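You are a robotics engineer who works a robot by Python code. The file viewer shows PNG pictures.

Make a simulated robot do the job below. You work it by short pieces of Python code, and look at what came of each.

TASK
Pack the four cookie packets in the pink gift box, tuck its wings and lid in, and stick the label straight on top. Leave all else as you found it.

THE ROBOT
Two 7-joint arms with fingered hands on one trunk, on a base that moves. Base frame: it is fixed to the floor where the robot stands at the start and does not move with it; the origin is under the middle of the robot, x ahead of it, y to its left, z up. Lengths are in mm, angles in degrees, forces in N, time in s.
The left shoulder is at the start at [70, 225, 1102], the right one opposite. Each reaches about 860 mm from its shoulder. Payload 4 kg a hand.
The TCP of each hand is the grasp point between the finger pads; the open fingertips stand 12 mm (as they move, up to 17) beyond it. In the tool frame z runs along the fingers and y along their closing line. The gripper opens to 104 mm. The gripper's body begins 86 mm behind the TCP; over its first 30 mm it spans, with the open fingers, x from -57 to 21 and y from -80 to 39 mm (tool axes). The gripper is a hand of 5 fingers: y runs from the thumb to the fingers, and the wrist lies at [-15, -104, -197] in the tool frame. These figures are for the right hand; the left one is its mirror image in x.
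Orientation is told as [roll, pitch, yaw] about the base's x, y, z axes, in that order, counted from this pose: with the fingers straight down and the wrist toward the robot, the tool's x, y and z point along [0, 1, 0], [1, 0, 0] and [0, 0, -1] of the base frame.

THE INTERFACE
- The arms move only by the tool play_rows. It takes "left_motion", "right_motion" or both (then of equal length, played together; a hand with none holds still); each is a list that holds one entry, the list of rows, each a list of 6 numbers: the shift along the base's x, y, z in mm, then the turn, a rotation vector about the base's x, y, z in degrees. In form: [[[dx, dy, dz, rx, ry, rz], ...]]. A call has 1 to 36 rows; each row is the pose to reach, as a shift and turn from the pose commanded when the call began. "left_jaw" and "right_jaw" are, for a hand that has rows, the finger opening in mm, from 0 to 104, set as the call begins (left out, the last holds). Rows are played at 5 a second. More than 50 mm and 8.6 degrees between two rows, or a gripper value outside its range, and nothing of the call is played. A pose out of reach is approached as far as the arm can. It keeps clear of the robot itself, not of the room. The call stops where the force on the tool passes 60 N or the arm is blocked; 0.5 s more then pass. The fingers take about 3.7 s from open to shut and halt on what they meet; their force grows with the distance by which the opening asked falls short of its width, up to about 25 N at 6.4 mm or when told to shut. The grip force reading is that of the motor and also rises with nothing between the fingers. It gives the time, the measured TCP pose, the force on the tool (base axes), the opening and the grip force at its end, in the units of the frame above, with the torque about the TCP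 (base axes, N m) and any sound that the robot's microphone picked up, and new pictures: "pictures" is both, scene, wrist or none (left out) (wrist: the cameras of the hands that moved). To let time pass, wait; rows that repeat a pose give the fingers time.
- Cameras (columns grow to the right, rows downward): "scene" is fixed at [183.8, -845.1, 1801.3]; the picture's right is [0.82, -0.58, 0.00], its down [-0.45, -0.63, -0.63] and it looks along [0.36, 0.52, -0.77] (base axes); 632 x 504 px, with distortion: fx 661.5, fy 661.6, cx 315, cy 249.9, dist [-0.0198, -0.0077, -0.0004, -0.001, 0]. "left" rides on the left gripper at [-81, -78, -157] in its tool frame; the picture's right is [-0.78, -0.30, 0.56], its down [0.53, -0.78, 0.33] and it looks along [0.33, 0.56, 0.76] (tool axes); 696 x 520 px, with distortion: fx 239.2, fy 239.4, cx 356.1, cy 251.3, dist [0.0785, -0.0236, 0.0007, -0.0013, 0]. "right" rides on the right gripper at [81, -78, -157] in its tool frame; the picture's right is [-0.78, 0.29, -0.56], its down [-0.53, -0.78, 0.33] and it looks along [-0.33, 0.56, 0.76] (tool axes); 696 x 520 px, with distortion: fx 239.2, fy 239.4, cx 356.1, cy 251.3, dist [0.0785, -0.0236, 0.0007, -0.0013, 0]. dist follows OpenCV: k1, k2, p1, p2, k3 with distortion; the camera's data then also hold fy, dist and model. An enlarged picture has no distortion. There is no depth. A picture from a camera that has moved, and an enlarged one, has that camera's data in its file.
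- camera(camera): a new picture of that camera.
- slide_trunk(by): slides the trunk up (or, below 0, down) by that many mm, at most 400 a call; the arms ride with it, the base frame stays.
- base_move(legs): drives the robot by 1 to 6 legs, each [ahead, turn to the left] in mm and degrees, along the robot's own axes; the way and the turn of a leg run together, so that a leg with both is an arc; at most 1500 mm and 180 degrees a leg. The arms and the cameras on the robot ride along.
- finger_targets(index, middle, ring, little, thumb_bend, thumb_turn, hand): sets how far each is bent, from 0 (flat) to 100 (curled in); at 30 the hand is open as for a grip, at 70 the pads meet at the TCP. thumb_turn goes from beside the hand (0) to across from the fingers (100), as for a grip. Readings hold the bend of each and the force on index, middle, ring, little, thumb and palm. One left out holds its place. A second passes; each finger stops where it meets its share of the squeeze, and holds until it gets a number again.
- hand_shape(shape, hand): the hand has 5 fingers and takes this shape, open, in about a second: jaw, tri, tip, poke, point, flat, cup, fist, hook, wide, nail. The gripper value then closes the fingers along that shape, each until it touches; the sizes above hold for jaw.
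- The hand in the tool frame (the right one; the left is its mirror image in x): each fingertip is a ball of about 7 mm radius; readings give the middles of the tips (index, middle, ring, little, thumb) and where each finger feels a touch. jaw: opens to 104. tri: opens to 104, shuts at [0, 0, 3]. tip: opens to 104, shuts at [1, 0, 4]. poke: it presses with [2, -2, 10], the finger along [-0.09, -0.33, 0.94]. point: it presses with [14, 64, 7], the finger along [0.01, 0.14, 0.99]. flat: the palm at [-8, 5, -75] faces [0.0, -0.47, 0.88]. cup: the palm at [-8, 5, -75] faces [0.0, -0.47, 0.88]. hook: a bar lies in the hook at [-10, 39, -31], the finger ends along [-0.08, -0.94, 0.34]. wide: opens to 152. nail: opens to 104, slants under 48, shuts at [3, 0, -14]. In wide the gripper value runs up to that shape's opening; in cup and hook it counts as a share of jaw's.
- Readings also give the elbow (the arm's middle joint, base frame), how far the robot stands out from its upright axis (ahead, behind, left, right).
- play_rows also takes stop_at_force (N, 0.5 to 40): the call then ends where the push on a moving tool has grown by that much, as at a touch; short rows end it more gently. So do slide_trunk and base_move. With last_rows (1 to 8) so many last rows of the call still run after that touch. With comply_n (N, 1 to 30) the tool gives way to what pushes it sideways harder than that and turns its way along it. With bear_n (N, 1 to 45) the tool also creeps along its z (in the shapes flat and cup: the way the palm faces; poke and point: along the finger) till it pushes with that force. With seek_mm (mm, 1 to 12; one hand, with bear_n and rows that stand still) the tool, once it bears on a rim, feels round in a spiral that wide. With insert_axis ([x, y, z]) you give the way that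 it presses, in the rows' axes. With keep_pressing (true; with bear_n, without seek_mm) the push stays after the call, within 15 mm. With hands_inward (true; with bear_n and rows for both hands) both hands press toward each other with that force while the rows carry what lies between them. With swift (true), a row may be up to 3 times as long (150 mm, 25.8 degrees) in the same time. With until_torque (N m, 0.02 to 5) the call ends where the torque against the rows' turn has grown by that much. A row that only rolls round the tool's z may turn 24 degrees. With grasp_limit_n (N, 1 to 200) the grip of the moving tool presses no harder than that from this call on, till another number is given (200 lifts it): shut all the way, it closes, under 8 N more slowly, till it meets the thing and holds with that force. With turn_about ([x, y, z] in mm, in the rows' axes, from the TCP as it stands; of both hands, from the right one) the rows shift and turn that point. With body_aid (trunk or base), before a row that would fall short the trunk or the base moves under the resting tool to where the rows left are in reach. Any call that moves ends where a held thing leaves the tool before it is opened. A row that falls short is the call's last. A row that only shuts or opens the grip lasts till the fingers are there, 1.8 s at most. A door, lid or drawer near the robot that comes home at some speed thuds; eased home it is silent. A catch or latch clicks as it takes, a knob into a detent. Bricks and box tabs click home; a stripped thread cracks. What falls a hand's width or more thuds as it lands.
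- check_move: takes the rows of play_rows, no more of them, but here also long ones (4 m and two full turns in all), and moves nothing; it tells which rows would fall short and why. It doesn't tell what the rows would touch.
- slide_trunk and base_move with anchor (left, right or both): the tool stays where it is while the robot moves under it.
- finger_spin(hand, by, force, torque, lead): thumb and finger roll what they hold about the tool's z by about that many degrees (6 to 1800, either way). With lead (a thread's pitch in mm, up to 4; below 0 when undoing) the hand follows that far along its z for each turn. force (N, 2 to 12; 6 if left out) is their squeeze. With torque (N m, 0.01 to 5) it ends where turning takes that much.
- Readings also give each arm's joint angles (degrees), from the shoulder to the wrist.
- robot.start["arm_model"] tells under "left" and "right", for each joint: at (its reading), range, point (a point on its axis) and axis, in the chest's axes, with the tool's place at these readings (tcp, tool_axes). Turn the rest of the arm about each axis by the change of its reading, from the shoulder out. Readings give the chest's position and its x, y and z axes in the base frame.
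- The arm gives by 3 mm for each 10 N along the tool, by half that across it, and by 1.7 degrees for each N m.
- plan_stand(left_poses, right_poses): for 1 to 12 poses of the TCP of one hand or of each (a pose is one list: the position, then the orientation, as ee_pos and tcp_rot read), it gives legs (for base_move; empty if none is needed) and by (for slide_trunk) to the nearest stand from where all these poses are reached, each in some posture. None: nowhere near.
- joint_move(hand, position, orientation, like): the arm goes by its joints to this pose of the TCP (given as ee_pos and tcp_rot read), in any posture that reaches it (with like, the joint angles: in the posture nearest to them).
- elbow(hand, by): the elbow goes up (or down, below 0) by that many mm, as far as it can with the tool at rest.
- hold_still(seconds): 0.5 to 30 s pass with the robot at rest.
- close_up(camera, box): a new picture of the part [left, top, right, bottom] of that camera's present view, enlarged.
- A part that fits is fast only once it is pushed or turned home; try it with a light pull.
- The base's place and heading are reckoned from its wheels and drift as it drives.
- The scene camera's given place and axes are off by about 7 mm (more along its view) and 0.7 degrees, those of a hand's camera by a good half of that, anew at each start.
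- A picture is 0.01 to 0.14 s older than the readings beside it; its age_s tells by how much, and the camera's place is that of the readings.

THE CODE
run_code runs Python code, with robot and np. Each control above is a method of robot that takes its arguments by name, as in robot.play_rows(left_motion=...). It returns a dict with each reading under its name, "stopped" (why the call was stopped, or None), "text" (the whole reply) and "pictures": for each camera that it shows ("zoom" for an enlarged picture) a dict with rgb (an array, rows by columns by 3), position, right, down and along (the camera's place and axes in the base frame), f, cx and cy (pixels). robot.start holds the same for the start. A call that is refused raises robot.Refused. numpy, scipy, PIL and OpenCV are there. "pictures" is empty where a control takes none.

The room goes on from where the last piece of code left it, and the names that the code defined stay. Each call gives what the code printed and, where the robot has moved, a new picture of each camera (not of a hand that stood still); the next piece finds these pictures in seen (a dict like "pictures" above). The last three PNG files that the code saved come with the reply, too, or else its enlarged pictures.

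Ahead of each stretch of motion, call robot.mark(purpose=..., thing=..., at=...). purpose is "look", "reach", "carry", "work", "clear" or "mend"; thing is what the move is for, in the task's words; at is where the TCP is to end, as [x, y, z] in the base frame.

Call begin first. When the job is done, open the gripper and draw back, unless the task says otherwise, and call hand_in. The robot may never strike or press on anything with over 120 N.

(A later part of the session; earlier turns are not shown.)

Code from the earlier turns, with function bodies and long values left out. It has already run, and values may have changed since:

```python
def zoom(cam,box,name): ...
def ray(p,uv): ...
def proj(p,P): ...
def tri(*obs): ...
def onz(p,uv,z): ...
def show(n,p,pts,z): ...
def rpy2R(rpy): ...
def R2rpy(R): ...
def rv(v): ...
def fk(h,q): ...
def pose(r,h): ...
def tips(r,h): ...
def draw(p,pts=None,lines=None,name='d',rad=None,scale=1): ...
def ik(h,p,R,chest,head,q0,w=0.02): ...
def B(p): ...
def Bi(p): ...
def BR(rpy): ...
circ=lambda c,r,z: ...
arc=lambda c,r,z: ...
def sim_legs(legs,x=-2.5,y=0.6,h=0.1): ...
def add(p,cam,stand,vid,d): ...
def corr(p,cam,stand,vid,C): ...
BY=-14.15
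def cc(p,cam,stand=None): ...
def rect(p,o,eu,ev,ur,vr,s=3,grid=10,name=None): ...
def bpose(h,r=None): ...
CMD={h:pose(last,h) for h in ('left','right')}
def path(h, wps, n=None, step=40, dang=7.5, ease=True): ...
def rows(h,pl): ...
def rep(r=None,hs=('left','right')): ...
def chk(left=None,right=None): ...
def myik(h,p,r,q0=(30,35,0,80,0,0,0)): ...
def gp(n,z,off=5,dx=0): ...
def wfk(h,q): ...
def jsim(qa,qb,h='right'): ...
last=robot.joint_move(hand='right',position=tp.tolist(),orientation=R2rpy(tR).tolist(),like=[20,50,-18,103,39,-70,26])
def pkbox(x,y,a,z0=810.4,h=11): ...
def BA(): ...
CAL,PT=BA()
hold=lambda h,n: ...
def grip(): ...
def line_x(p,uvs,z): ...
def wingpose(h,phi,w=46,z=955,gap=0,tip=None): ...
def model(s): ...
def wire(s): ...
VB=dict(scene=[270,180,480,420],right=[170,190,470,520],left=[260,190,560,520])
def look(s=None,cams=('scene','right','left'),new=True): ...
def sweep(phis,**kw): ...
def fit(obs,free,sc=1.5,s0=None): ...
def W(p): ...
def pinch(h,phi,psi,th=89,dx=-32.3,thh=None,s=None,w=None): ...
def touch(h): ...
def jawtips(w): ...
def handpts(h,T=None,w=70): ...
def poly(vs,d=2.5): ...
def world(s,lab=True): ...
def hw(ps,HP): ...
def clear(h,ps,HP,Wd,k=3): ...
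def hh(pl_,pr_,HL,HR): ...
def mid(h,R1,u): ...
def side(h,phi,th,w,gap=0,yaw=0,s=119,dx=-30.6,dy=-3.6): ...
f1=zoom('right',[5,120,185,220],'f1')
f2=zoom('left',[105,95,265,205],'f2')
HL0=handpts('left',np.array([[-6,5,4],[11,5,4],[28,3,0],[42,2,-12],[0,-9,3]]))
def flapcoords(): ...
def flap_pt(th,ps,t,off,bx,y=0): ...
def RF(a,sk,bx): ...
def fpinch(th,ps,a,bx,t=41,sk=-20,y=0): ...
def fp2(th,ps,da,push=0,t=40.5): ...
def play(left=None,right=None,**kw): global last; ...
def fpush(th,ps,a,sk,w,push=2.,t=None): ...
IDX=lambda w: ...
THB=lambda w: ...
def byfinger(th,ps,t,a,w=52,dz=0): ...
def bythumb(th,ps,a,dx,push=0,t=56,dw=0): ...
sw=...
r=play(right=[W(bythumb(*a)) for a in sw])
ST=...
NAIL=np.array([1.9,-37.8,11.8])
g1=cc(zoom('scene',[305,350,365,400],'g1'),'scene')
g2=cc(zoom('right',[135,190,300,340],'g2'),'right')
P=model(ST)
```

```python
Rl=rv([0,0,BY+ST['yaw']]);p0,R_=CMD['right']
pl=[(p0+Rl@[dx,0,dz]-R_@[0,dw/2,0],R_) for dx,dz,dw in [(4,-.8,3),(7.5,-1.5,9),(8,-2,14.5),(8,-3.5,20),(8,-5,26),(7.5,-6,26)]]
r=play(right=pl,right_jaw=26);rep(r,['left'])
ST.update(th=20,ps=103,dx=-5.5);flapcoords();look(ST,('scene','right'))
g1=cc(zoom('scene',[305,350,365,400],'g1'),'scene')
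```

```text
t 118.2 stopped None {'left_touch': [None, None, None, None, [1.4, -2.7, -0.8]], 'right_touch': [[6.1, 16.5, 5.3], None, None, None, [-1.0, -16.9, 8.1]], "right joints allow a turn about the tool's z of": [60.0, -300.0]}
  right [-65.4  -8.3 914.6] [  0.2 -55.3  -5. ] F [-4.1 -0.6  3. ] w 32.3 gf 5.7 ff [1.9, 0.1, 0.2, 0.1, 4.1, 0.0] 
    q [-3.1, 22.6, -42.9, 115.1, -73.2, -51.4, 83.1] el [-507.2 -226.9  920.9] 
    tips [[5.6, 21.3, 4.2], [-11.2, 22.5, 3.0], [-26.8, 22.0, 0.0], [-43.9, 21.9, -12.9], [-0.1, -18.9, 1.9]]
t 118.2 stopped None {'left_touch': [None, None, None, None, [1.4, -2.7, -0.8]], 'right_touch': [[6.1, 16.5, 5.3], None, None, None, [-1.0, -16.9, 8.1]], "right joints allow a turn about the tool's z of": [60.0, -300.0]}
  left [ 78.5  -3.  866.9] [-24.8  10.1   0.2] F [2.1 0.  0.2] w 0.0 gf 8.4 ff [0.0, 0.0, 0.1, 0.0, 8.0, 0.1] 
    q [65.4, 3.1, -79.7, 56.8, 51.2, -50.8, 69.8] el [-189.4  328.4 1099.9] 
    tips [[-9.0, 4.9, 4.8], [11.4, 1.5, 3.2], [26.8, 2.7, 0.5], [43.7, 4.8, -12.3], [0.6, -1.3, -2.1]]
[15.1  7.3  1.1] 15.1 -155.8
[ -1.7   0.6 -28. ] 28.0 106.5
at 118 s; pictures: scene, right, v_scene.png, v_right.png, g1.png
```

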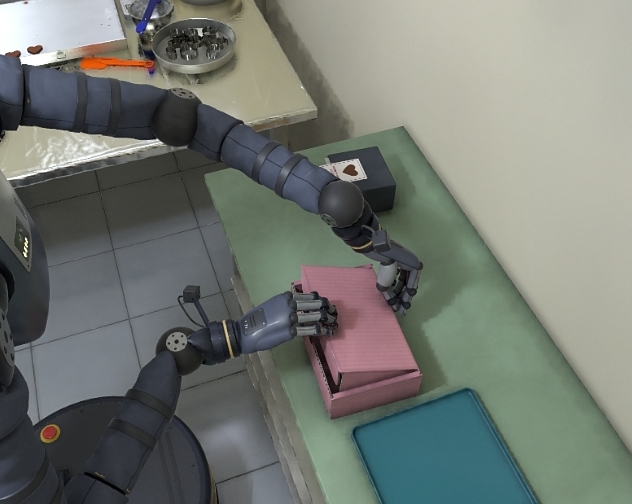

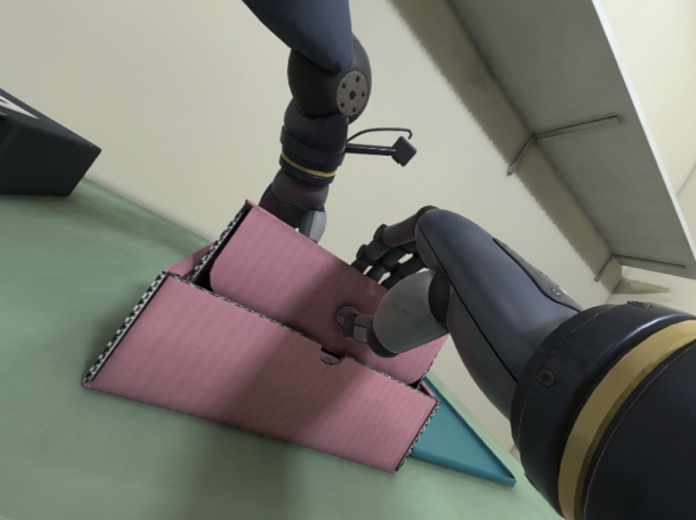

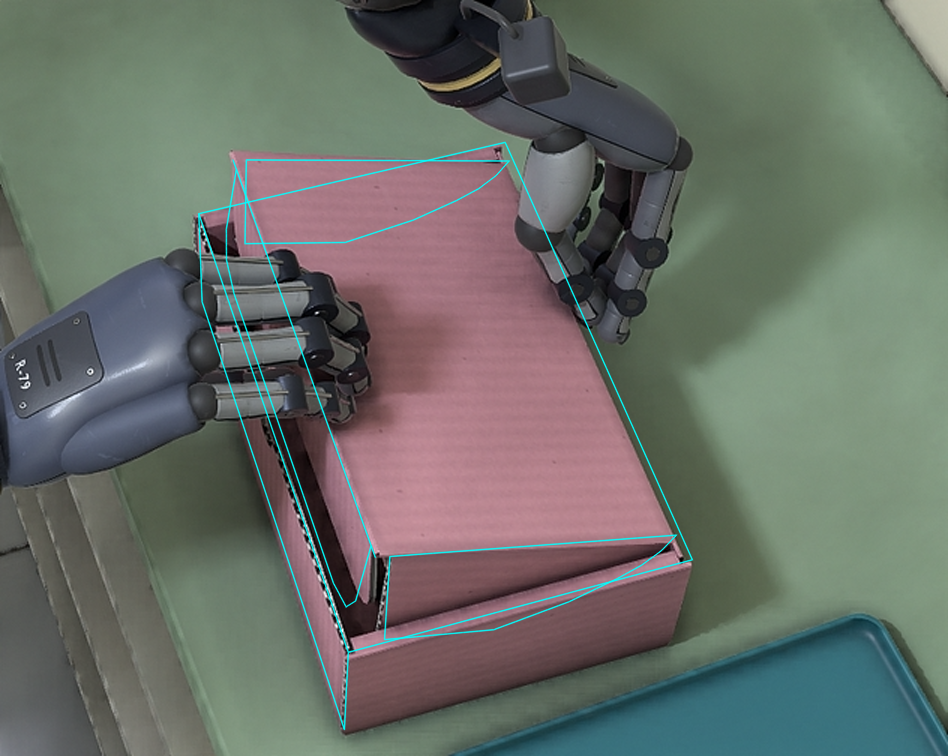

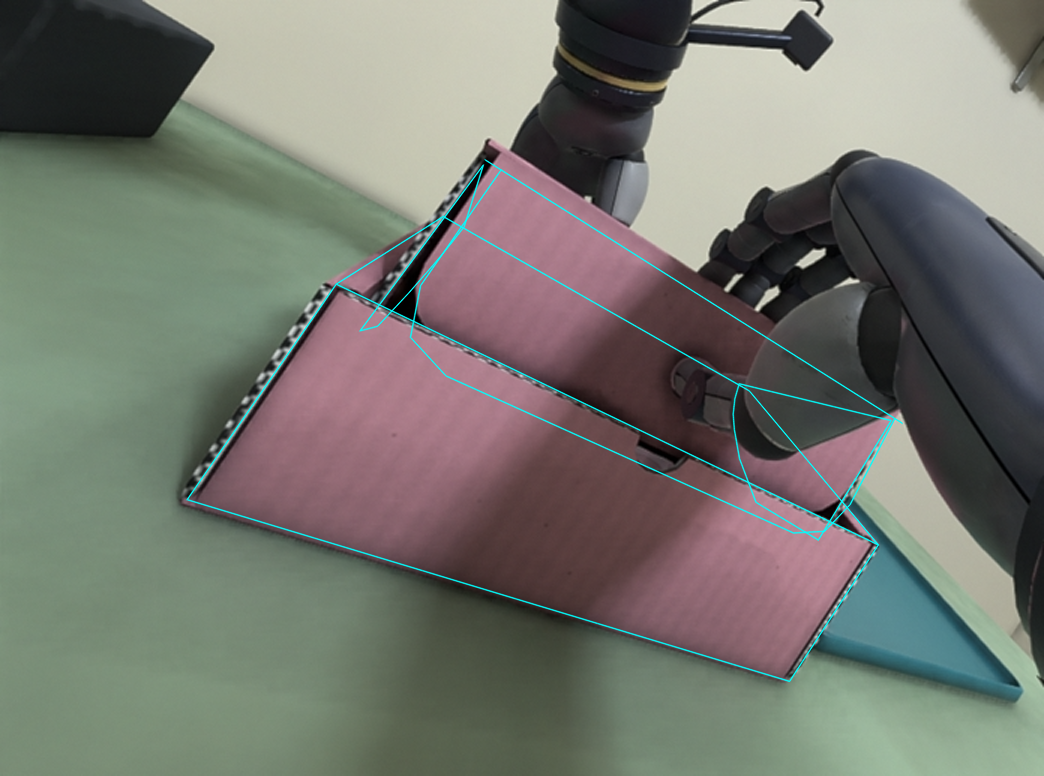

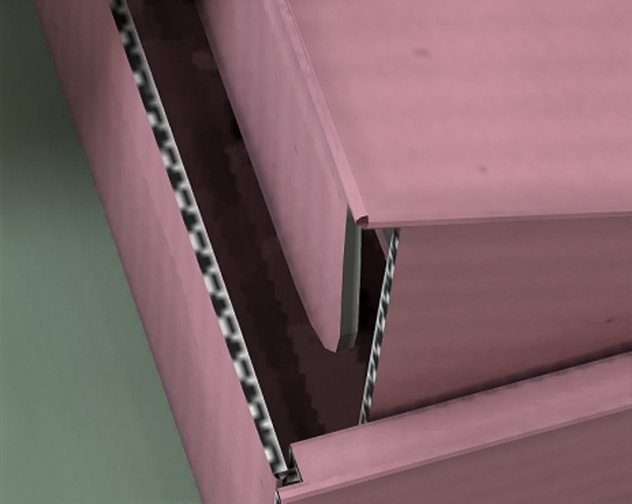

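```python
BX=(-6.5,ST['dy'],ST['yaw'])
robot.mark(purpose='work',thing='lid of the gift box',at=B(byfinger(0,90,-17,68,27)[0]).tolist())
print(Bi(CMD['right'][0]),byfinger(21.5,110,-14,35,30)[0])
sq=[(19.5,105,-14,41,28),(17,102,-14.5,48,27),(13.5,100,-15,55,27),(9.5,97,-16,62,27),(5.5,94,-17,67,27)]
H27=handpts('right',w=27)
for a in sq: print(clear('right',W(byfinger(*a)),H27,{'f':world(ST)['front']},1))
r=play(right=[W(byfinger(*a)) for a in sq])
if not r['stopped'] and r['right_wrist_force'][2]<14:
    r=play(right=[W(byfinger(th,90,-17,68,27)) for th in (3,0.5,-1)],stop_at_force=8)
print(touch('right'),r['text'][-300:])
ST.update(th=0,ps=90,dx=-6.5);look(ST,('scene','right'))
g1=cc(zoom('scene',[300,355,430,425],'g1'),'scene')
```

```text
[-65.3  -9.7 911.9] [-65.5 -10.8 915.1]
[(12.2, 'f', 'th3')]
[(11.2, 'f', 'th3')]
[(9.7, 'f', 'th3')]
[(8.7, 'f', 'th3')]
[(7.8, 'f', 'th3')]
t 119.7 stopped None {'left_touch': [None, None, None, None, [2.4, -18.0, -4.7]], 'right_touch': [None, [-10.9, 16.9, 10.9], None, None, [0.2, -10.4, 5.0]], "right joints allow a turn about the tool's z of": [50.0, -310.0]}
  right [-78.  -10.7 892. ] [ -0.3 -23.1  -4.3] F [-3.1 -0.5  2.8] w 25.2 gf 2.9 ff [0.0, 2.6, 0.0, 0.1, 2.2, 0.0] 
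    q [6.1, 21.2, -38.8, 124.3, -23.3, -73.5, 48.6] el [-453.4 -220.6  926.8] 
    tips [[5.7, 17.2, 2.6], [-11.1, 19.0, 3.8], [-26.9, 21.2, 0.7], [-42.6, 17.6, -12.9], [-0.5, -16.1, 2.2]]
t 120.8 stopped None {'left_touch': [None, None, None, None, [-0.2, -11.1, -1.2]], 'right_touch': [None, [-10.1, 17.6, 10.4], None, None, [-0.2, -13.5, 6.9]], "right joints allow a turn about the tool's z of": [50.0, -300.0]}
  right [-77.4 -10.3 880.7] [  0.  -22.4  -4.2] F [-1.7  0.5  3.1] w 23.6 gf 0.3 ff [0.0, 2.7, 0.1, 0.1, 0.4, 0.1] 
    q [5.2, 21.2, -38.8, 122.7, -23.6, -71.8, 49.5] el [-456.9 -220.8  923.9] 
    tips [[5.1, 19.2, 3.5], [-11.1, 19.0, 3.8], [-26.9, 21.2, 0.7], [-42.8, 18.6, -11.5], [0.3, -19.1, 3.6]]
[None, [-58.0, -21.9, 877.8], None, None, [-87.3, -9.8, 869.2]] a turn about the tool's z of: [50.0, -300.0]
trunk travel left (down, up): [-728.0, 212.0]
robot x, y, heading: [74.4, -126.2, -15.2]
stands out: [701.0, 270.0, 308.0, 407.0]
chest position: [75.8, -126.8, 1234.4]
chest axes: [[0.9655, -0.2602, 0.0002], [0.2602, 0.9655, 0.0], [-0.0001, 0.0001, 1.0]]
at 121 s; pictures: scene, right, v_scene.png, v_right.png, g1.png
```

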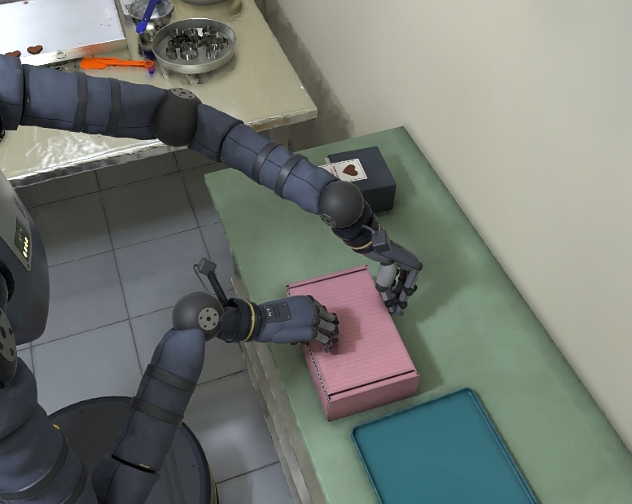

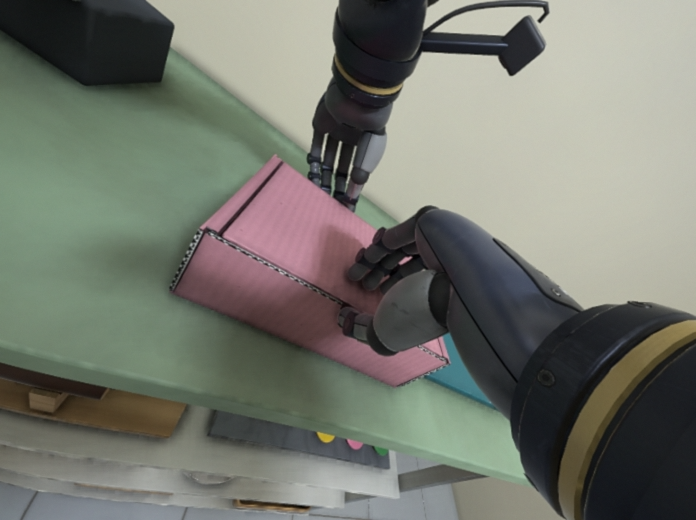

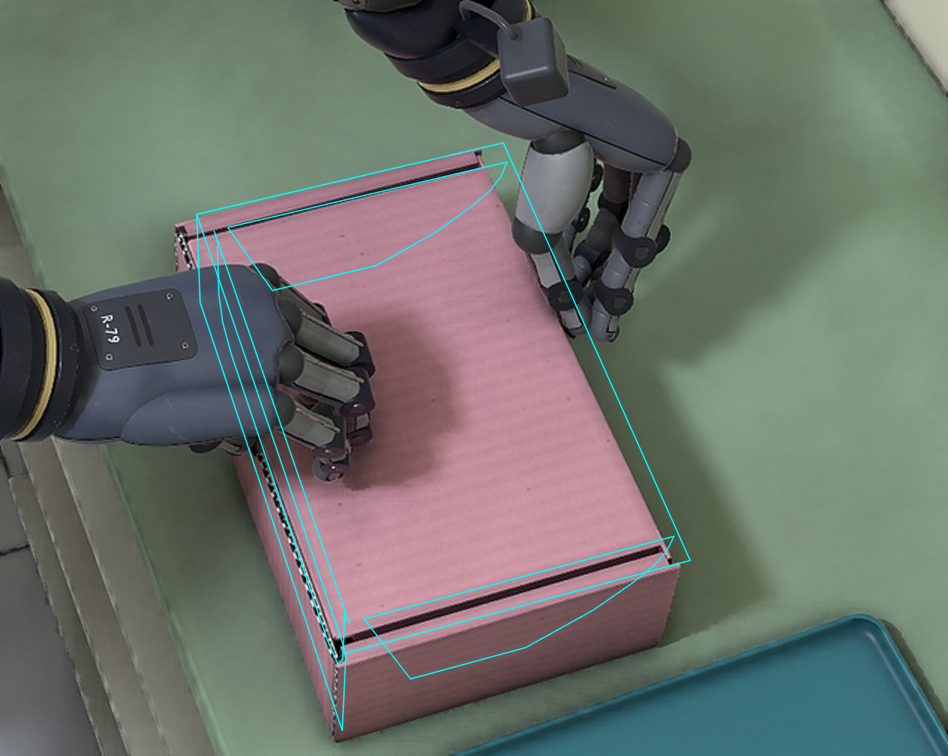

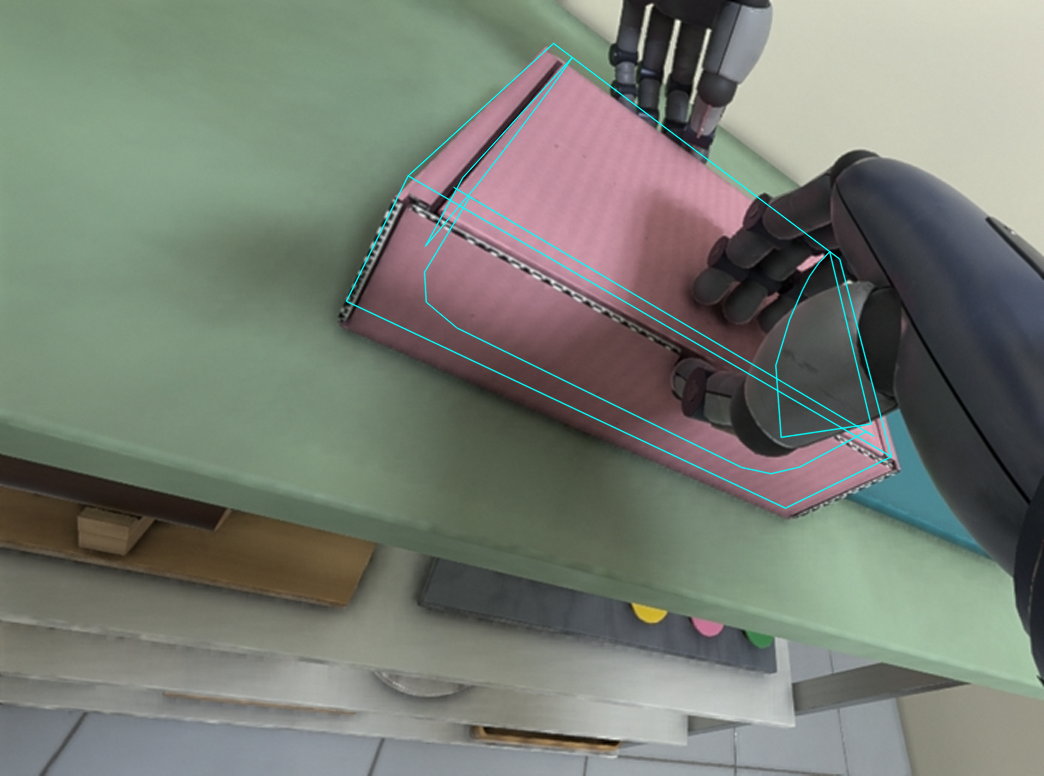

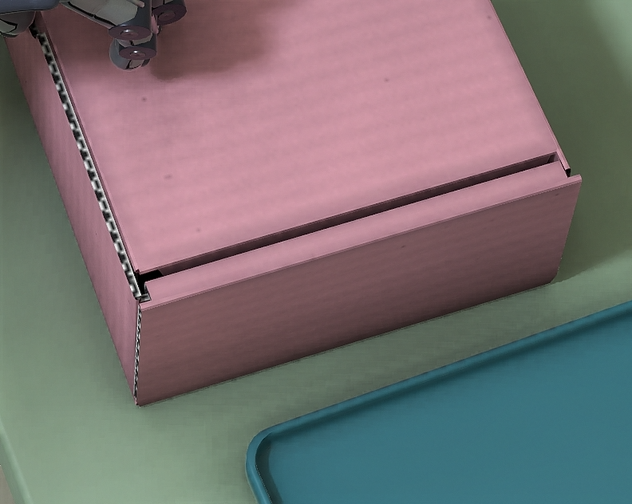

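```python
p0,R_=CMD['right']
r=play(right=[(p0+Rl@[-1,0,-1.5],R_),(p0+Rl@[-2,0,-3.5],R_)],stop_at_force=5)
print(touch('right'))
L={n:Bi(PT[n]) for n in ('l1','l2','l3','l4')};print(L)
for p,c,n in ((f1,'right','f1'),(f2,'left','f2')):
    draw(cc(p,c),lines=[B([L[k] for k in ('l1','l2','l3','l4','l1')])],name=n,scale=1.3)
LY=-4.7;LF=(L['l1']+L['l2'])/2
def RLf(a,yaw): return rv([0,0,yaw])@rpy2R([0,-(90-a),0])@rv([0,-15,0])
def lpose(c,a,yaw):
    R=RLf(a,yaw);return np.array(c)-R@[0,0,3.5],R
LG=LF+rv([0,0,LY])@[12,-4,0]
Wd=world(ST);HL30=handpts('left',w=30)
print(clear('left',W(lpose(LG,28,LY)),HL30,Wd),clear('left',W(lpose(LG,28,LY)),HL0,Wd))
e=lpose(LG-rv([0,0,LY])@[32,0,0],28,LY)
plf=path('left',[([93,12,912],[-25,7,0]),([55,150,945],mid('left',e[1],.42)),([22,300,912],mid('left',e[1],.9)),e],n=18)
for ps in plf: print(Bi(ps[0]),clear('left',ps,HL30,Wd,2))
chk(left=plf+[W(lpose(LG,28,LY)),W(lpose([20,300,940],28,LY)),W(lpose([-46,-17,930],28,-3)),W(lpose([-46,-17,897],28,-3))])
```

```text
t 121.7 stopped stopped in row 2 (right hand): the held thing left the tool; the commanded pose is now the measured one {'left_touch': [None, None, None, None, [-0.9, -11.7, -1.9]], 'right_touch': [[9.4, 21.6, 12.8], [-10.2, 18.2, 11.6], None, None, None], "right joints allow a turn about the tool's z of": [50.0, -310.0], 'stopped in row 2 (right hand)': 'the held thing left the tool; the commanded pose is now the measured one'}
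  right [-80.8  -9.8 875. ] [  0.  -22.4  -4.2] F [-0.4 -1.3  3.3] w 27.9 gf 0.1 ff [0.3, 2.4, 0.0, 0.0, 0.2, 0.0] 
    q [4.7, 21.3, -38.9, 122.4, -24.1, -71.2, 49.9] el [-463.2 -225.3  923.6] 
    tips [[6.8, 19.7, 3.9], [-11.2, 19.2, 3.0], [-26.9, 21.2, 0.7], [-42.1, 24.3, -11.8], [-1.0, -21.1, 3.3]]
[[-55.3, -2.3, 871.4], [-60.3, -21.6, 871.2], None, None, None]
{'l1': array([ 65.2, 362.3, 875.7]), 'l2': array([ 60. , 302.3, 875.7]), 'l3': array([149.6, 295.3, 876.7]), 'l4': array([154.5, 354.7, 876.7])}
[(9.1, 'label', 'middle3'), (10.4, 'disp', 'middle3'), (22.0, 'table', 'wrist')] [(-7.5, 'label', 'ring3'), (-0.6, 'disp', 'ring3'), (22.0, 'table', 'wrist')]
[ 84.9   0.3 881.5] [(-1.5, 'lid', 'th3'), (2.5, 'back', 'th3')]
[ 91.    5.7 899.4] [(15.9, 'lid', 'th3'), (17.0, 'back', 'th3')]
[ 92.9  12.6 912.7] [(28.7, 'lid', 'th3'), (29.7, 'back', 'th3')]
[ 89.5  24.9 921.5] [(35.7, 'lid', 'th3'), (36.9, 'back', 'th3')]
[ 83.4  46.5 929.8] [(42.1, 'lid', 'th3'), (44.4, 'back', 'th3')]
[ 75.2  75.6 936.9] [(47.2, 'lid', 'th3'), (48.4, 'wL', 'th3')]
[ 66.1 108.4 942.1] [(51.9, 'sL', 'th3'), (51.9, 'tL', 'th3')]
[ 57.6 139.9 944.8] [(63.5, 'sL', 'th3'), (63.5, 'tL', 'th3')]
[ 50.8 166.7 944.6] [(79.2, 'sL', 'th3'), (79.2, 'tL', 'th3')]
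[ 44.4 193.2 942.4] [(75.2, 'disp', 'little3'), (90.0, 'label', 'little3')]
[ 38.3 218.9 938.4] [(67.3, 'disp', 'ring3'), (74.5, 'label', 'little3')]
[ 32.9 243.1 933.1] [(63.2, 'disp', 'ring3'), (63.6, 'label', 'little3')]
[ 28.4 264.7 926.7] [(54.1, 'label', 'ring3'), (61.4, 'disp', 'ring3')]
[ 24.8 283.3 919.8] [(48.2, 'label', 'th3'), (60.2, 'disp', 'ring3')]
[ 22.2 298.6 912.7] [(42.8, 'label', 'th3'), (58.9, 'disp', 'ring3')]
[ 24.7 311.5 902.5] [(36.9, 'label', 'ring3'), (51.7, 'disp', 'ring3')]
[ 32.5 322.6 888.9] [(22.9, 'label', 'middle3'), (38.7, 'disp', 'ring3')]
[ 39.4 331.1 877.3] [(10.6, 'label', 'middle3'), (27.7, 'disp', 'ring3')]
22 every row is in reach
left fingertips at the last pose, as now bent (base frame): [[546.0, -386.0, 900.0], [554.0, -371.0, 898.0], [561.0, -355.0, 899.0], [560.0, -337.0, 903.0], [542.0, -378.0, 891.0]]
at 122 s; pictures: scene, right, f1.png, f2.png
```

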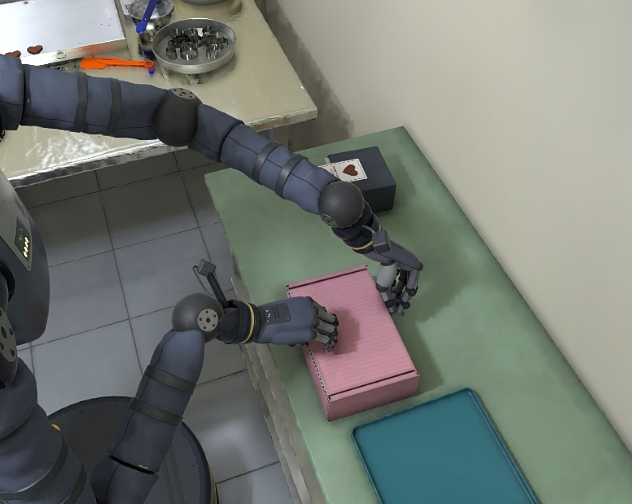

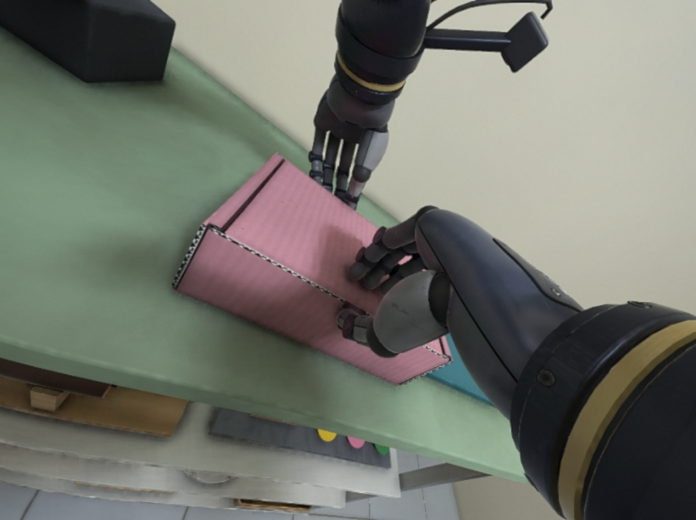

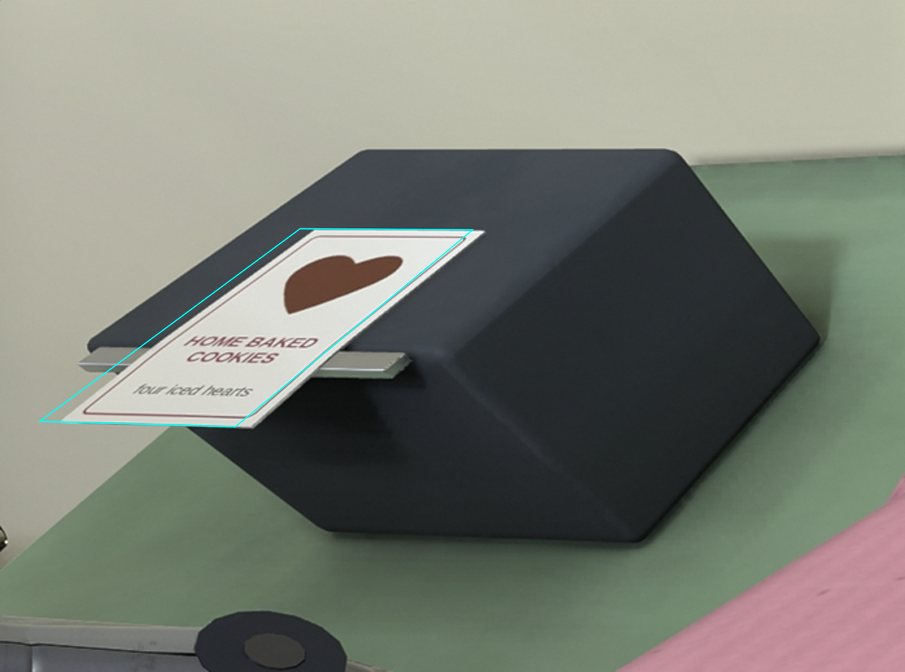

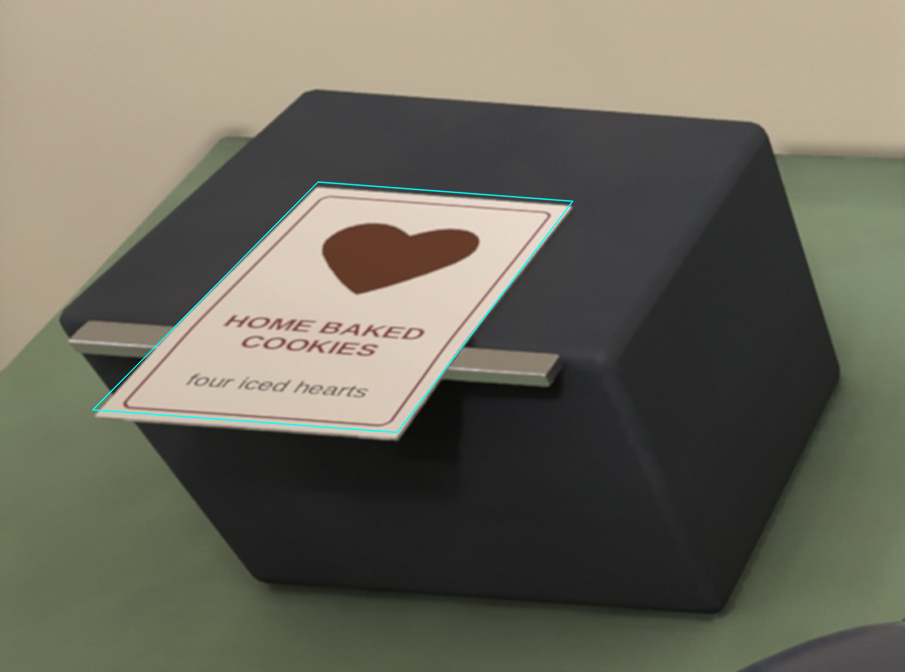

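```python
def RLf(a,yaw): return rv([0,0,yaw])@rpy2R([0,-(90-a),0])@rv([0,-12,0])
LG=LF+rv([0,0,LY])@[11,-4,-1]
e=lpose(LG-rv([0,0,LY])@[30,0,0],28,LY)
plf=path('left',[([96,12,912],[-25,7,0]),([55,150,945],mid('left',e[1],.42)),([24,300,910],mid('left',e[1],.9)),e],n=18)
pr=path('right',[([-80,-16,912],[0,-20,-2]),([-5,-115,935],[0,0,25])],n=18)
dd=[hh(a,b,HL30,H27) for a,b in zip(plf,pr)];print(min(dd))
if min(dd)[0]>30:
    robot.mark(purpose='reach',thing='label',at=B(lpose(LG,28,LY)[0]).tolist())
    r=play(plf,pr,left_jaw=30,right_jaw=4)
    h1=cc(zoom('left',[270,200,430,370],'h1'),'left');draw(h1,tips(last,'left'),[B([L[k] for k in ('l1','l2','l3','l4','l1')])],name='h1',rad=7)
    h2=cc(zoom('scene',[270,130,400,225],'h2'),'scene');draw(h2,tips(last,'left'),name='h2',rad=7)
    h3=cc(zoom('right',[60,20,480,380],'h3'),'right')
```

```text
(95, 'th2', 'index2')
t 125.8 stopped None {"left joints allow a turn about the tool's z of": [130.0, -210.0], "right joints allow a turn about the tool's z of": [100.0, -180.0]}
  left [ 38.8 328.8 876. ] [-12.5 -62.2  -4.2] F [-0.3  0.4  0.1] w 30.2 gf 0.0 ff [0.0, 0.0, 0.0, 0.0, 0.1, 0.1] 
    q [29.2, 49.7, -71.9, 88.5, -88.8, -48.8, 150.9] el [-373.9  571.7 1035.7] 
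    tips [[-5.8, 22.0, 3.4], [11.1, 21.3, 4.1], [27.3, 22.8, 0.1], [41.3, 24.6, -11.4], [-0.4, -23.2, 2.1]]
  right [  -4.5 -115.1  935.5] [-0.2 -0.2 25. ] F [-0.1 -0.4 -1.1] w 2.9 gf 0.0 ff [0.0, 0.1, 0.0, 0.0, 0.0, 0.0] 
    q [31.6, 36.9, -25.0, 104.7, 45.2, -78.0, 5.6] el [-348.1 -309.6 1016.1] 
    tips [[6.1, 9.2, 3.7], [-10.6, 9.2, 4.2], [-26.6, 8.5, 0.6], [-41.2, 12.0, -12.2], [0.0, -9.9, 2.7]]
at 126 s; pictures: scene, right, left, h1.png, h2.png, h3.png
```

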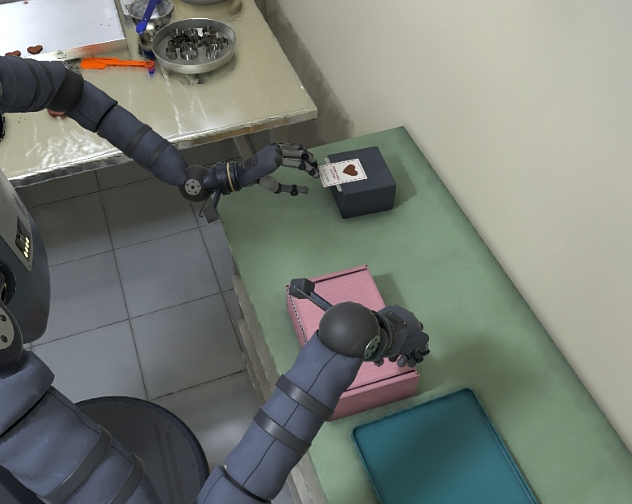

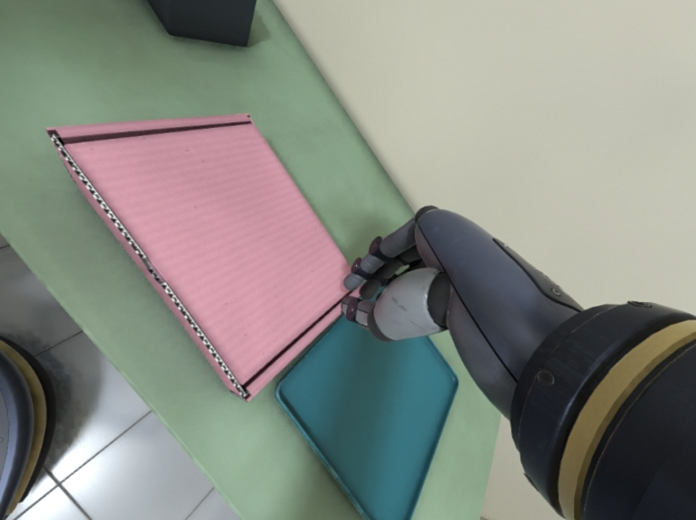

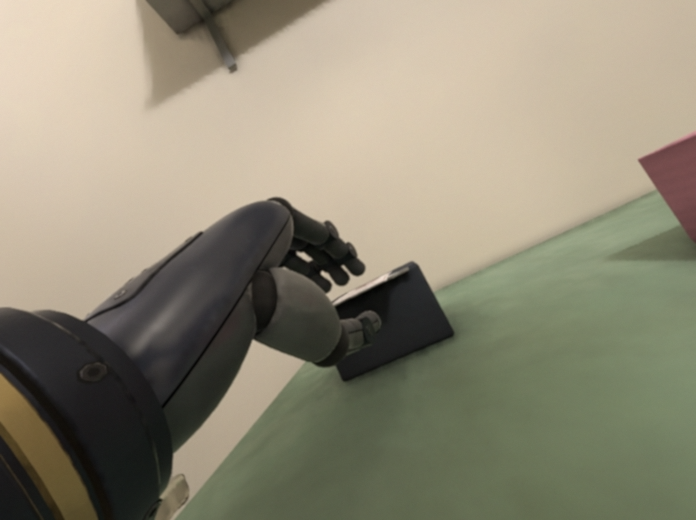

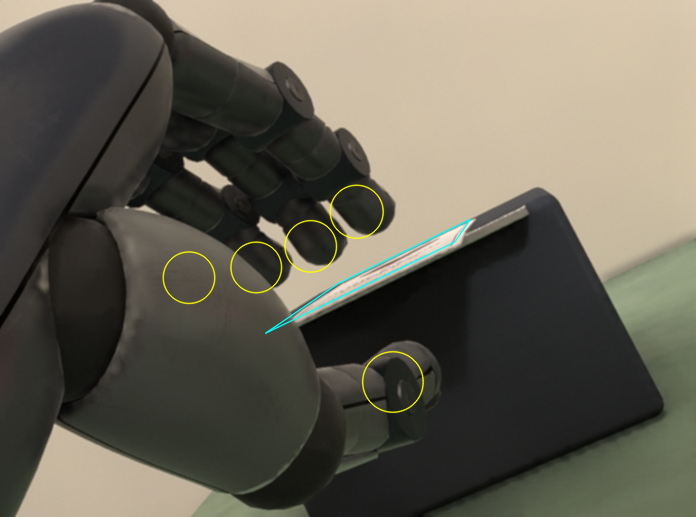

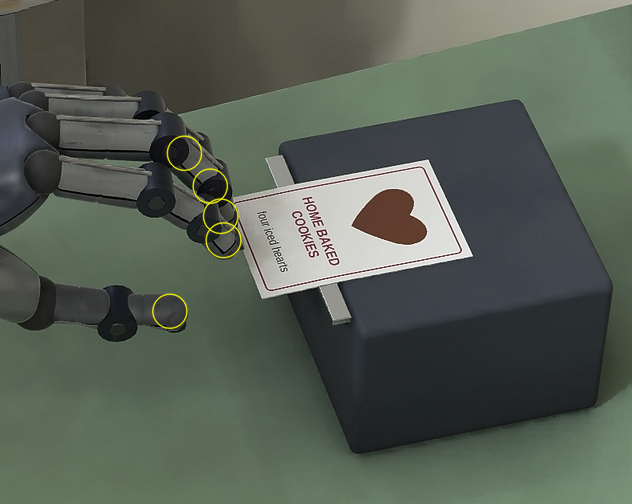

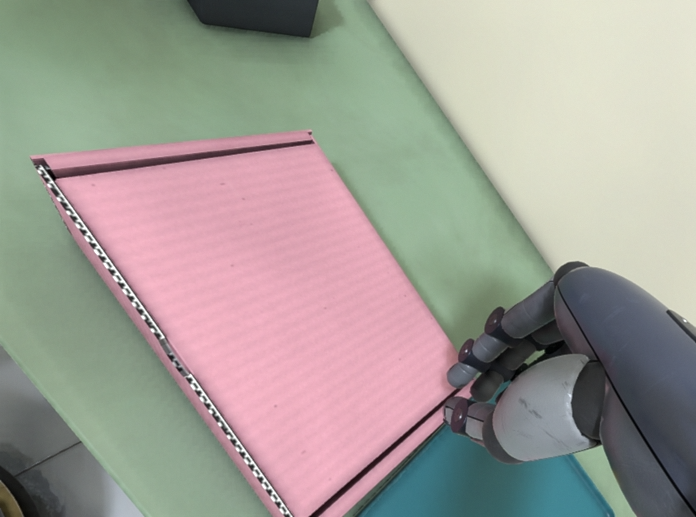

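```python
S7=dict(seen)
LG=LF+rv([0,0,LY])@[11.5,-3,0.5]
pl=path('left',[lpose(LG,28,LY)],n=3)
r=play(left=pl+[pl[-1]]*4,left_jaw=0,grasp_limit_n=6)
print(touch('left'),r['left_moment'])
h1=cc(zoom('left',[290,220,450,370],'h1'),'left')
h2=cc(zoom('scene',[280,130,400,225],'h2'),'scene')
```

```text
t 127.7 stopped None {'left_mean force': [-0.74, 0.03, 1.68], 'left_touch': [[-5.9, -0.9, 6.8], [11.6, 0.6, 5.6], [27.5, 1.0, 2.7], None, [-1.7, -5.5, -1.6]], 'right_mean force': [0.0, -0.08, 0.28], "left joints allow a turn about the tool's z of": [130.0, -220.0]}
  left [ 69.5 328.8 880.3] [-12.3 -62.4  -4.2] F [-0.6 -0.7  3.6] w 0.0 gf 6.1 ff [4.6, 1.5, 2.9, 0.1, 4.9, 0.0] 
    q [33.4, 46.9, -73.0, 82.9, -89.0, -46.7, 153.5] el [-353.   561.5 1037.6] 
    tips [[-7.1, 3.4, 4.0], [11.8, 6.4, 4.2], [28.3, 4.8, 0.9], [42.1, 1.9, -12.2], [-1.0, -8.6, 3.7]]
[[73.3, 321.3, 877.0], [77.6, 338.4, 877.2], [79.4, 354.4, 877.2], None, [65.2, 327.8, 876.3]] [0.04, -0.08, 0.03]
at 128 s; pictures: scene, left, h1.png, h2.png
```

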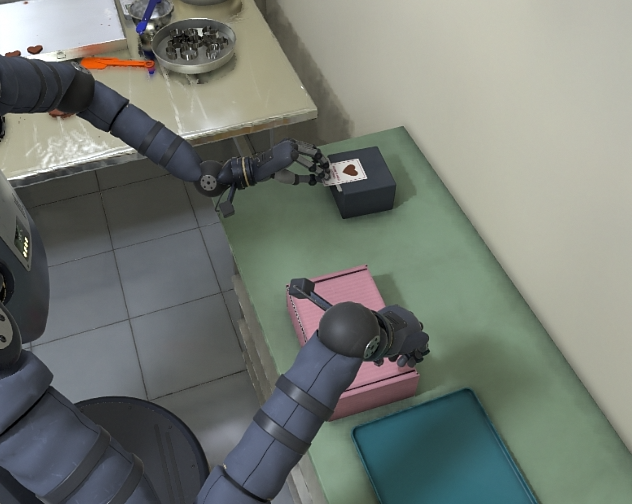

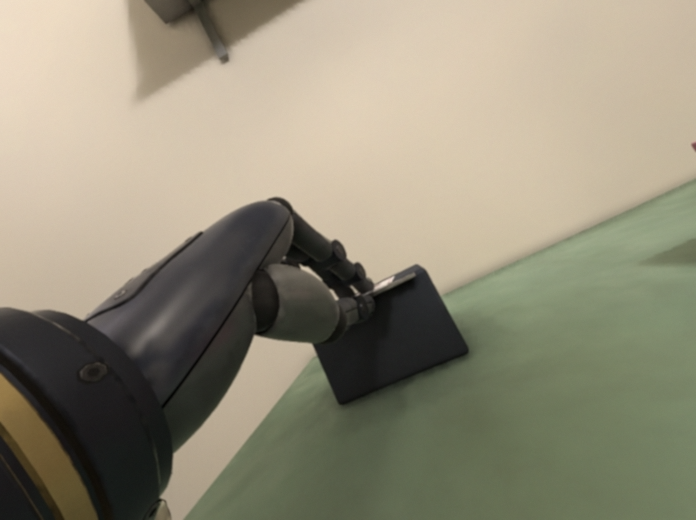

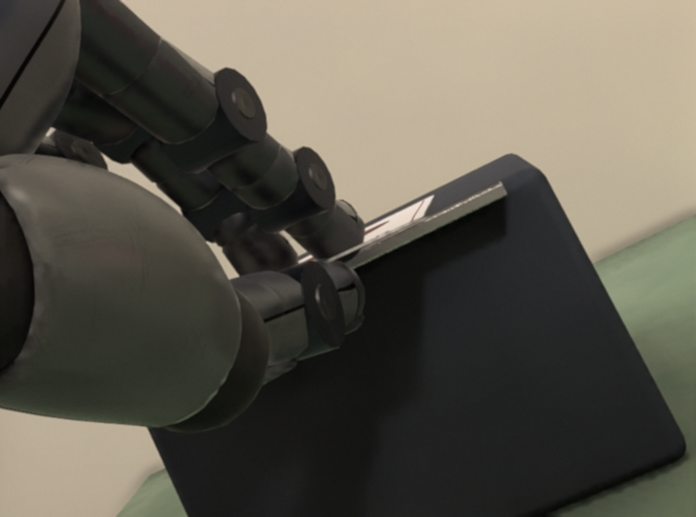

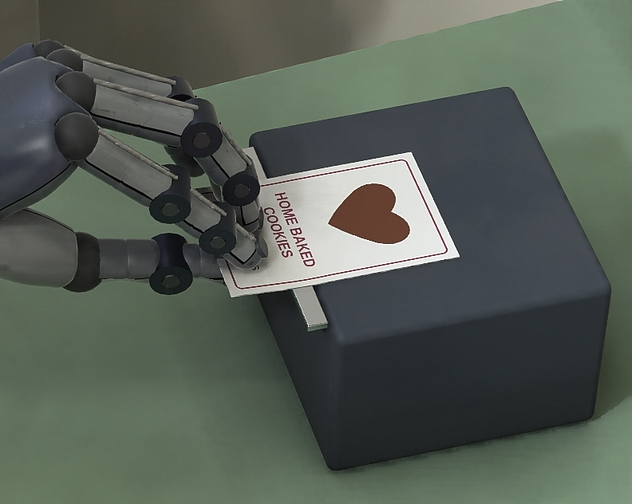

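```python
robot.mark(purpose='carry',thing='label',at=B([-50,-14,897]).tolist())
pl=[W(lpose(LG+rv([0,0,LY])@[dx,0,dz],28,LY)) for dx,dz in [(.3,4),(1,10),(2.5,18)]]
r=play(left=pl,stop_at_force=14,grasp_limit_n=8)
print(touch('left'),r['left_moment'])
h1=cc(zoom('left',[290,220,490,400],'h1'),'left')
h2=cc(zoom('scene',[280,120,410,225],'h2'),'scene')
```

```text
t 128.8 stopped None {'left_touch': [[-4.7, -1.1, 4.3], [11.4, -1.1, 4.3], None, None, [0.3, -1.4, 2.7]], "left joints allow a turn about the tool's z of": [130.0, -220.0]}
  left [ 72.6 330.3 895.7] [-12.4 -62.1  -4.3] F [ 0.2 -0.1  0.4] w 0.0 gf 8.0 ff [4.9, 1.4, 0.0, 0.0, 6.7, 0.1] 
    q [33.9, 48.4, -71.8, 86.0, -86.5, -44.9, 150.9] el [-356.4  567.8 1044.8] 
    tips [[-4.9, 3.1, 4.2], [11.1, 4.4, 2.8], [26.0, 3.1, -0.6], [42.1, 1.9, -12.2], [0.7, -6.5, 1.9]]
[[74.5, 324.6, 893.2], [78.7, 340.1, 891.6], None, None, [74.3, 329.9, 893.2]] [-0.01, -0.02, -0.03]
at 129 s; pictures: scene, left, h1.png, h2.png
```

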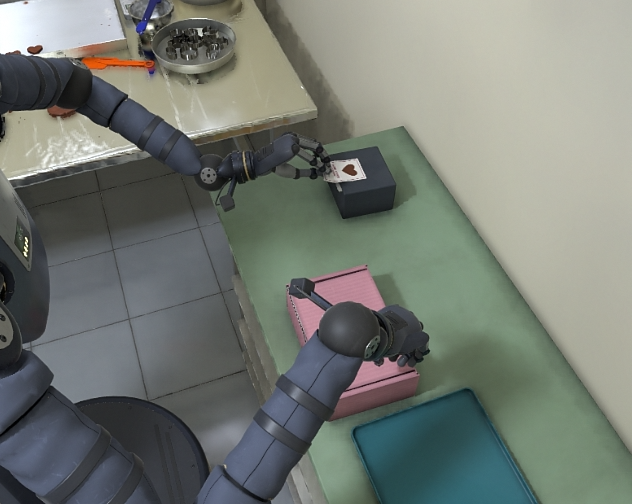

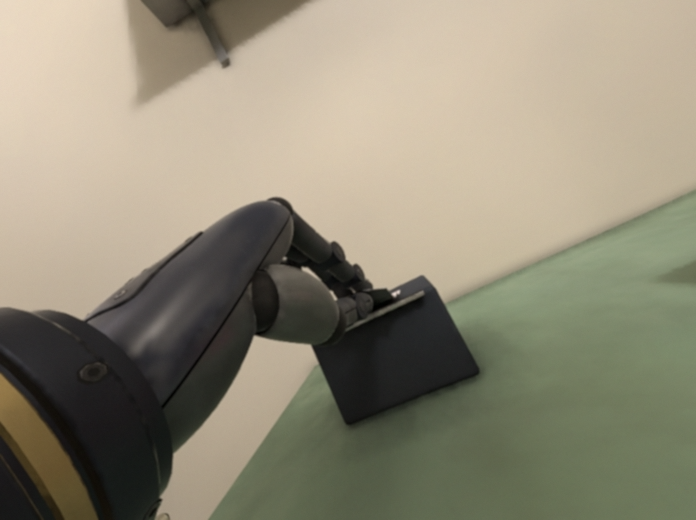

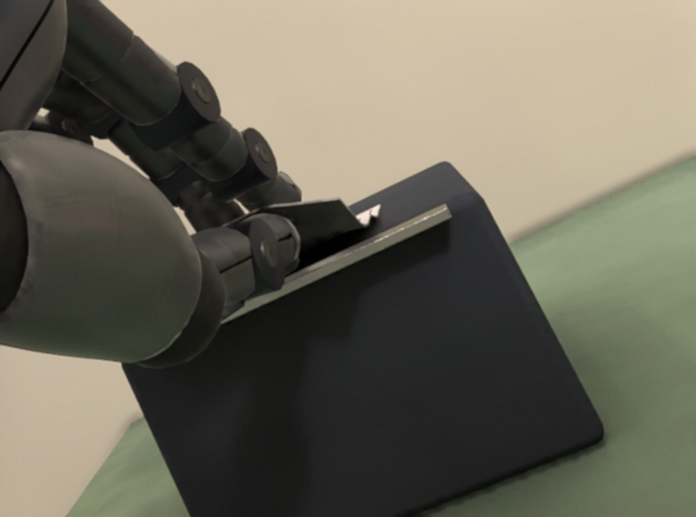

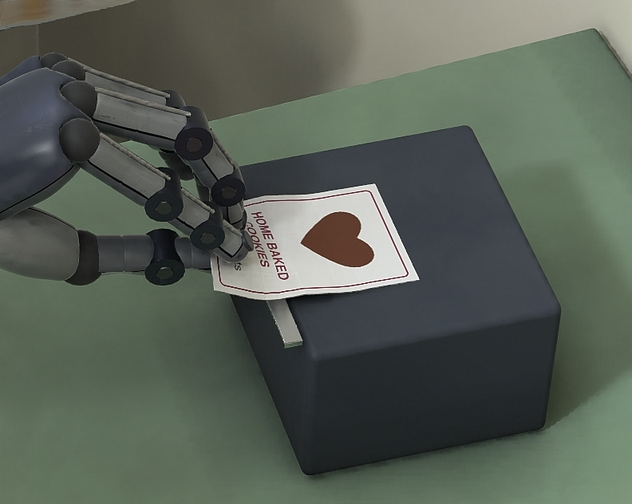

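```python
pl=[W(lpose(LG+rv([0,0,LY])@[dx,0,dz],28,LY)) for dx,dz in [(6,28),(10.5,40),(15,52),(19,65),(20,80)]]
r=play(left=pl)
print(touch('left'),r['left_moment'])
h1=cc(zoom('left',[290,220,490,400],'h1'),'left')
h2=cc(zoom('scene',[285,105,415,210],'h2'),'scene')
```

```text
t 130.3 stopped None {'left_touch': [[-3.6, -0.6, 3.0], [12.1, -0.3, 3.1], None, None, [-0.3, -1.9, 3.0]], "left joints allow a turn about the tool's z of": [120.0, -220.0]}
  left [ 89.1 325.3 958.7] [-12.4 -62.1  -4.3] F [-0.4  0.1  0.8] w 0.0 gf 5.2 ff [5.0, 1.2, 0.0, 0.0, 6.7, 0.0] 
    q [37.1, 51.4, -67.5, 93.4, -76.5, -39.0, 141.6] el [-349.7  581.3 1059.4] 
    tips [[-7.6, 1.7, 4.1], [11.1, 4.4, 2.8], [26.0, 3.1, -0.6], [42.1, 1.9, -12.2], [0.7, -6.5, 1.9]]
[[90.4, 321.0, 957.2], [94.7, 336.0, 955.8], None, None, [90.6, 324.2, 955.7]] [0.0, 0.0, -0.03]
at 130 s; pictures: scene, left, h1.png, h2.png
```

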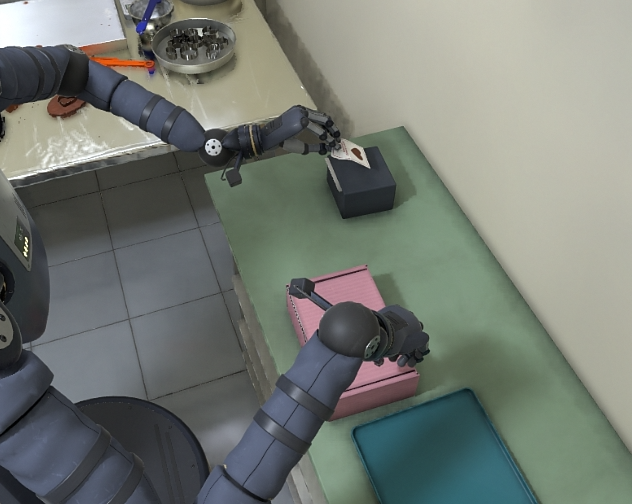

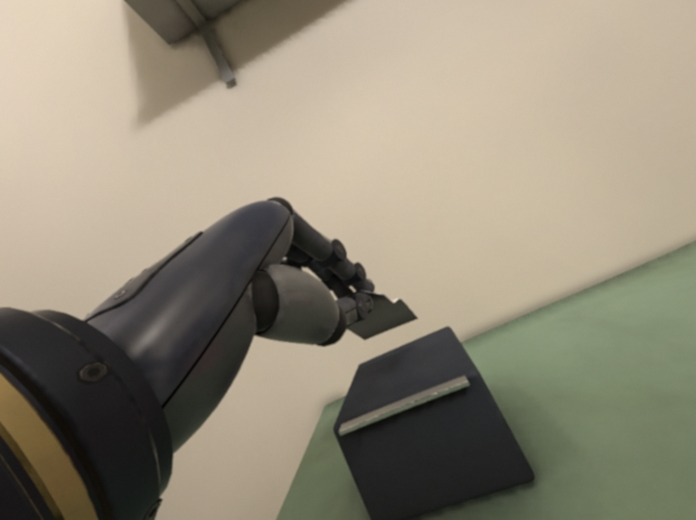

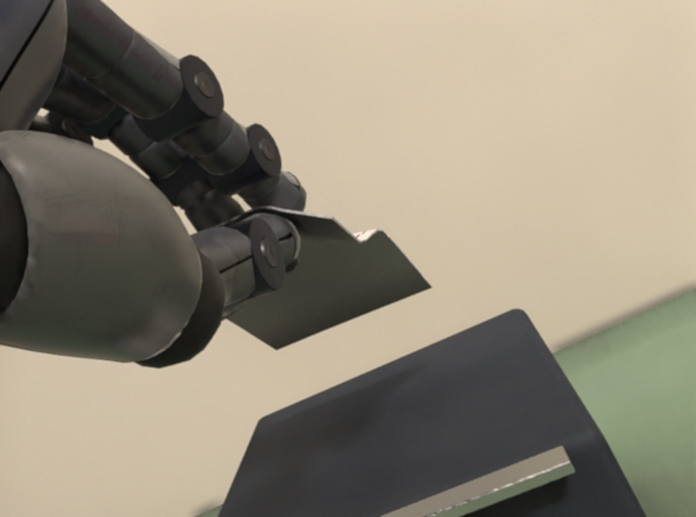

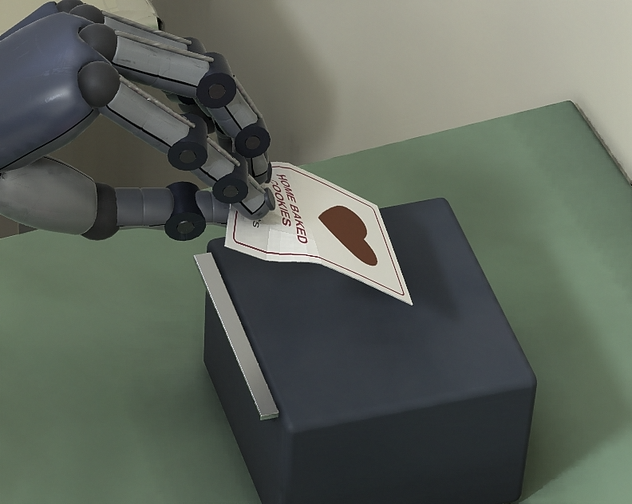

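```python
FRc=tri((h2,(412,304)),(h1,(431,287)));FLc=tri((h2,(381,208)),(h1,(277,349)));NRc=tri((h2,(224,247)),(h1,(334,218)))
for n,x in (('farR',FRc),('farL',FLc),('nearR',NRc)): print(n,Bi(x[0]),x[1])
d=Bi(FLc[0])-Bi(FRc[0]);print(d,np.linalg.norm(d),np.degrees(np.arctan2(-d[0],d[1])))
VB['right']=[30,80,450,420];VB['scene']=[275,250,440,430]
ST.update(dx=-13.5,dy=-14,yaw=-2.3,th=-1.5);look(ST,('scene','right'))
```

```text
farR [151.5 291.2 906.7] [0.1, 0.1]
farL [162.2 349.3 906.8] [0.3, 0.3]
nearR [ 74.1 305.2 949.4] [0.3, 0.3]
[10.8 58.1  0.2] 59.123590630078105 -10.493300823136812
at 130 s; pictures: v_scene.png, v_right.png
```

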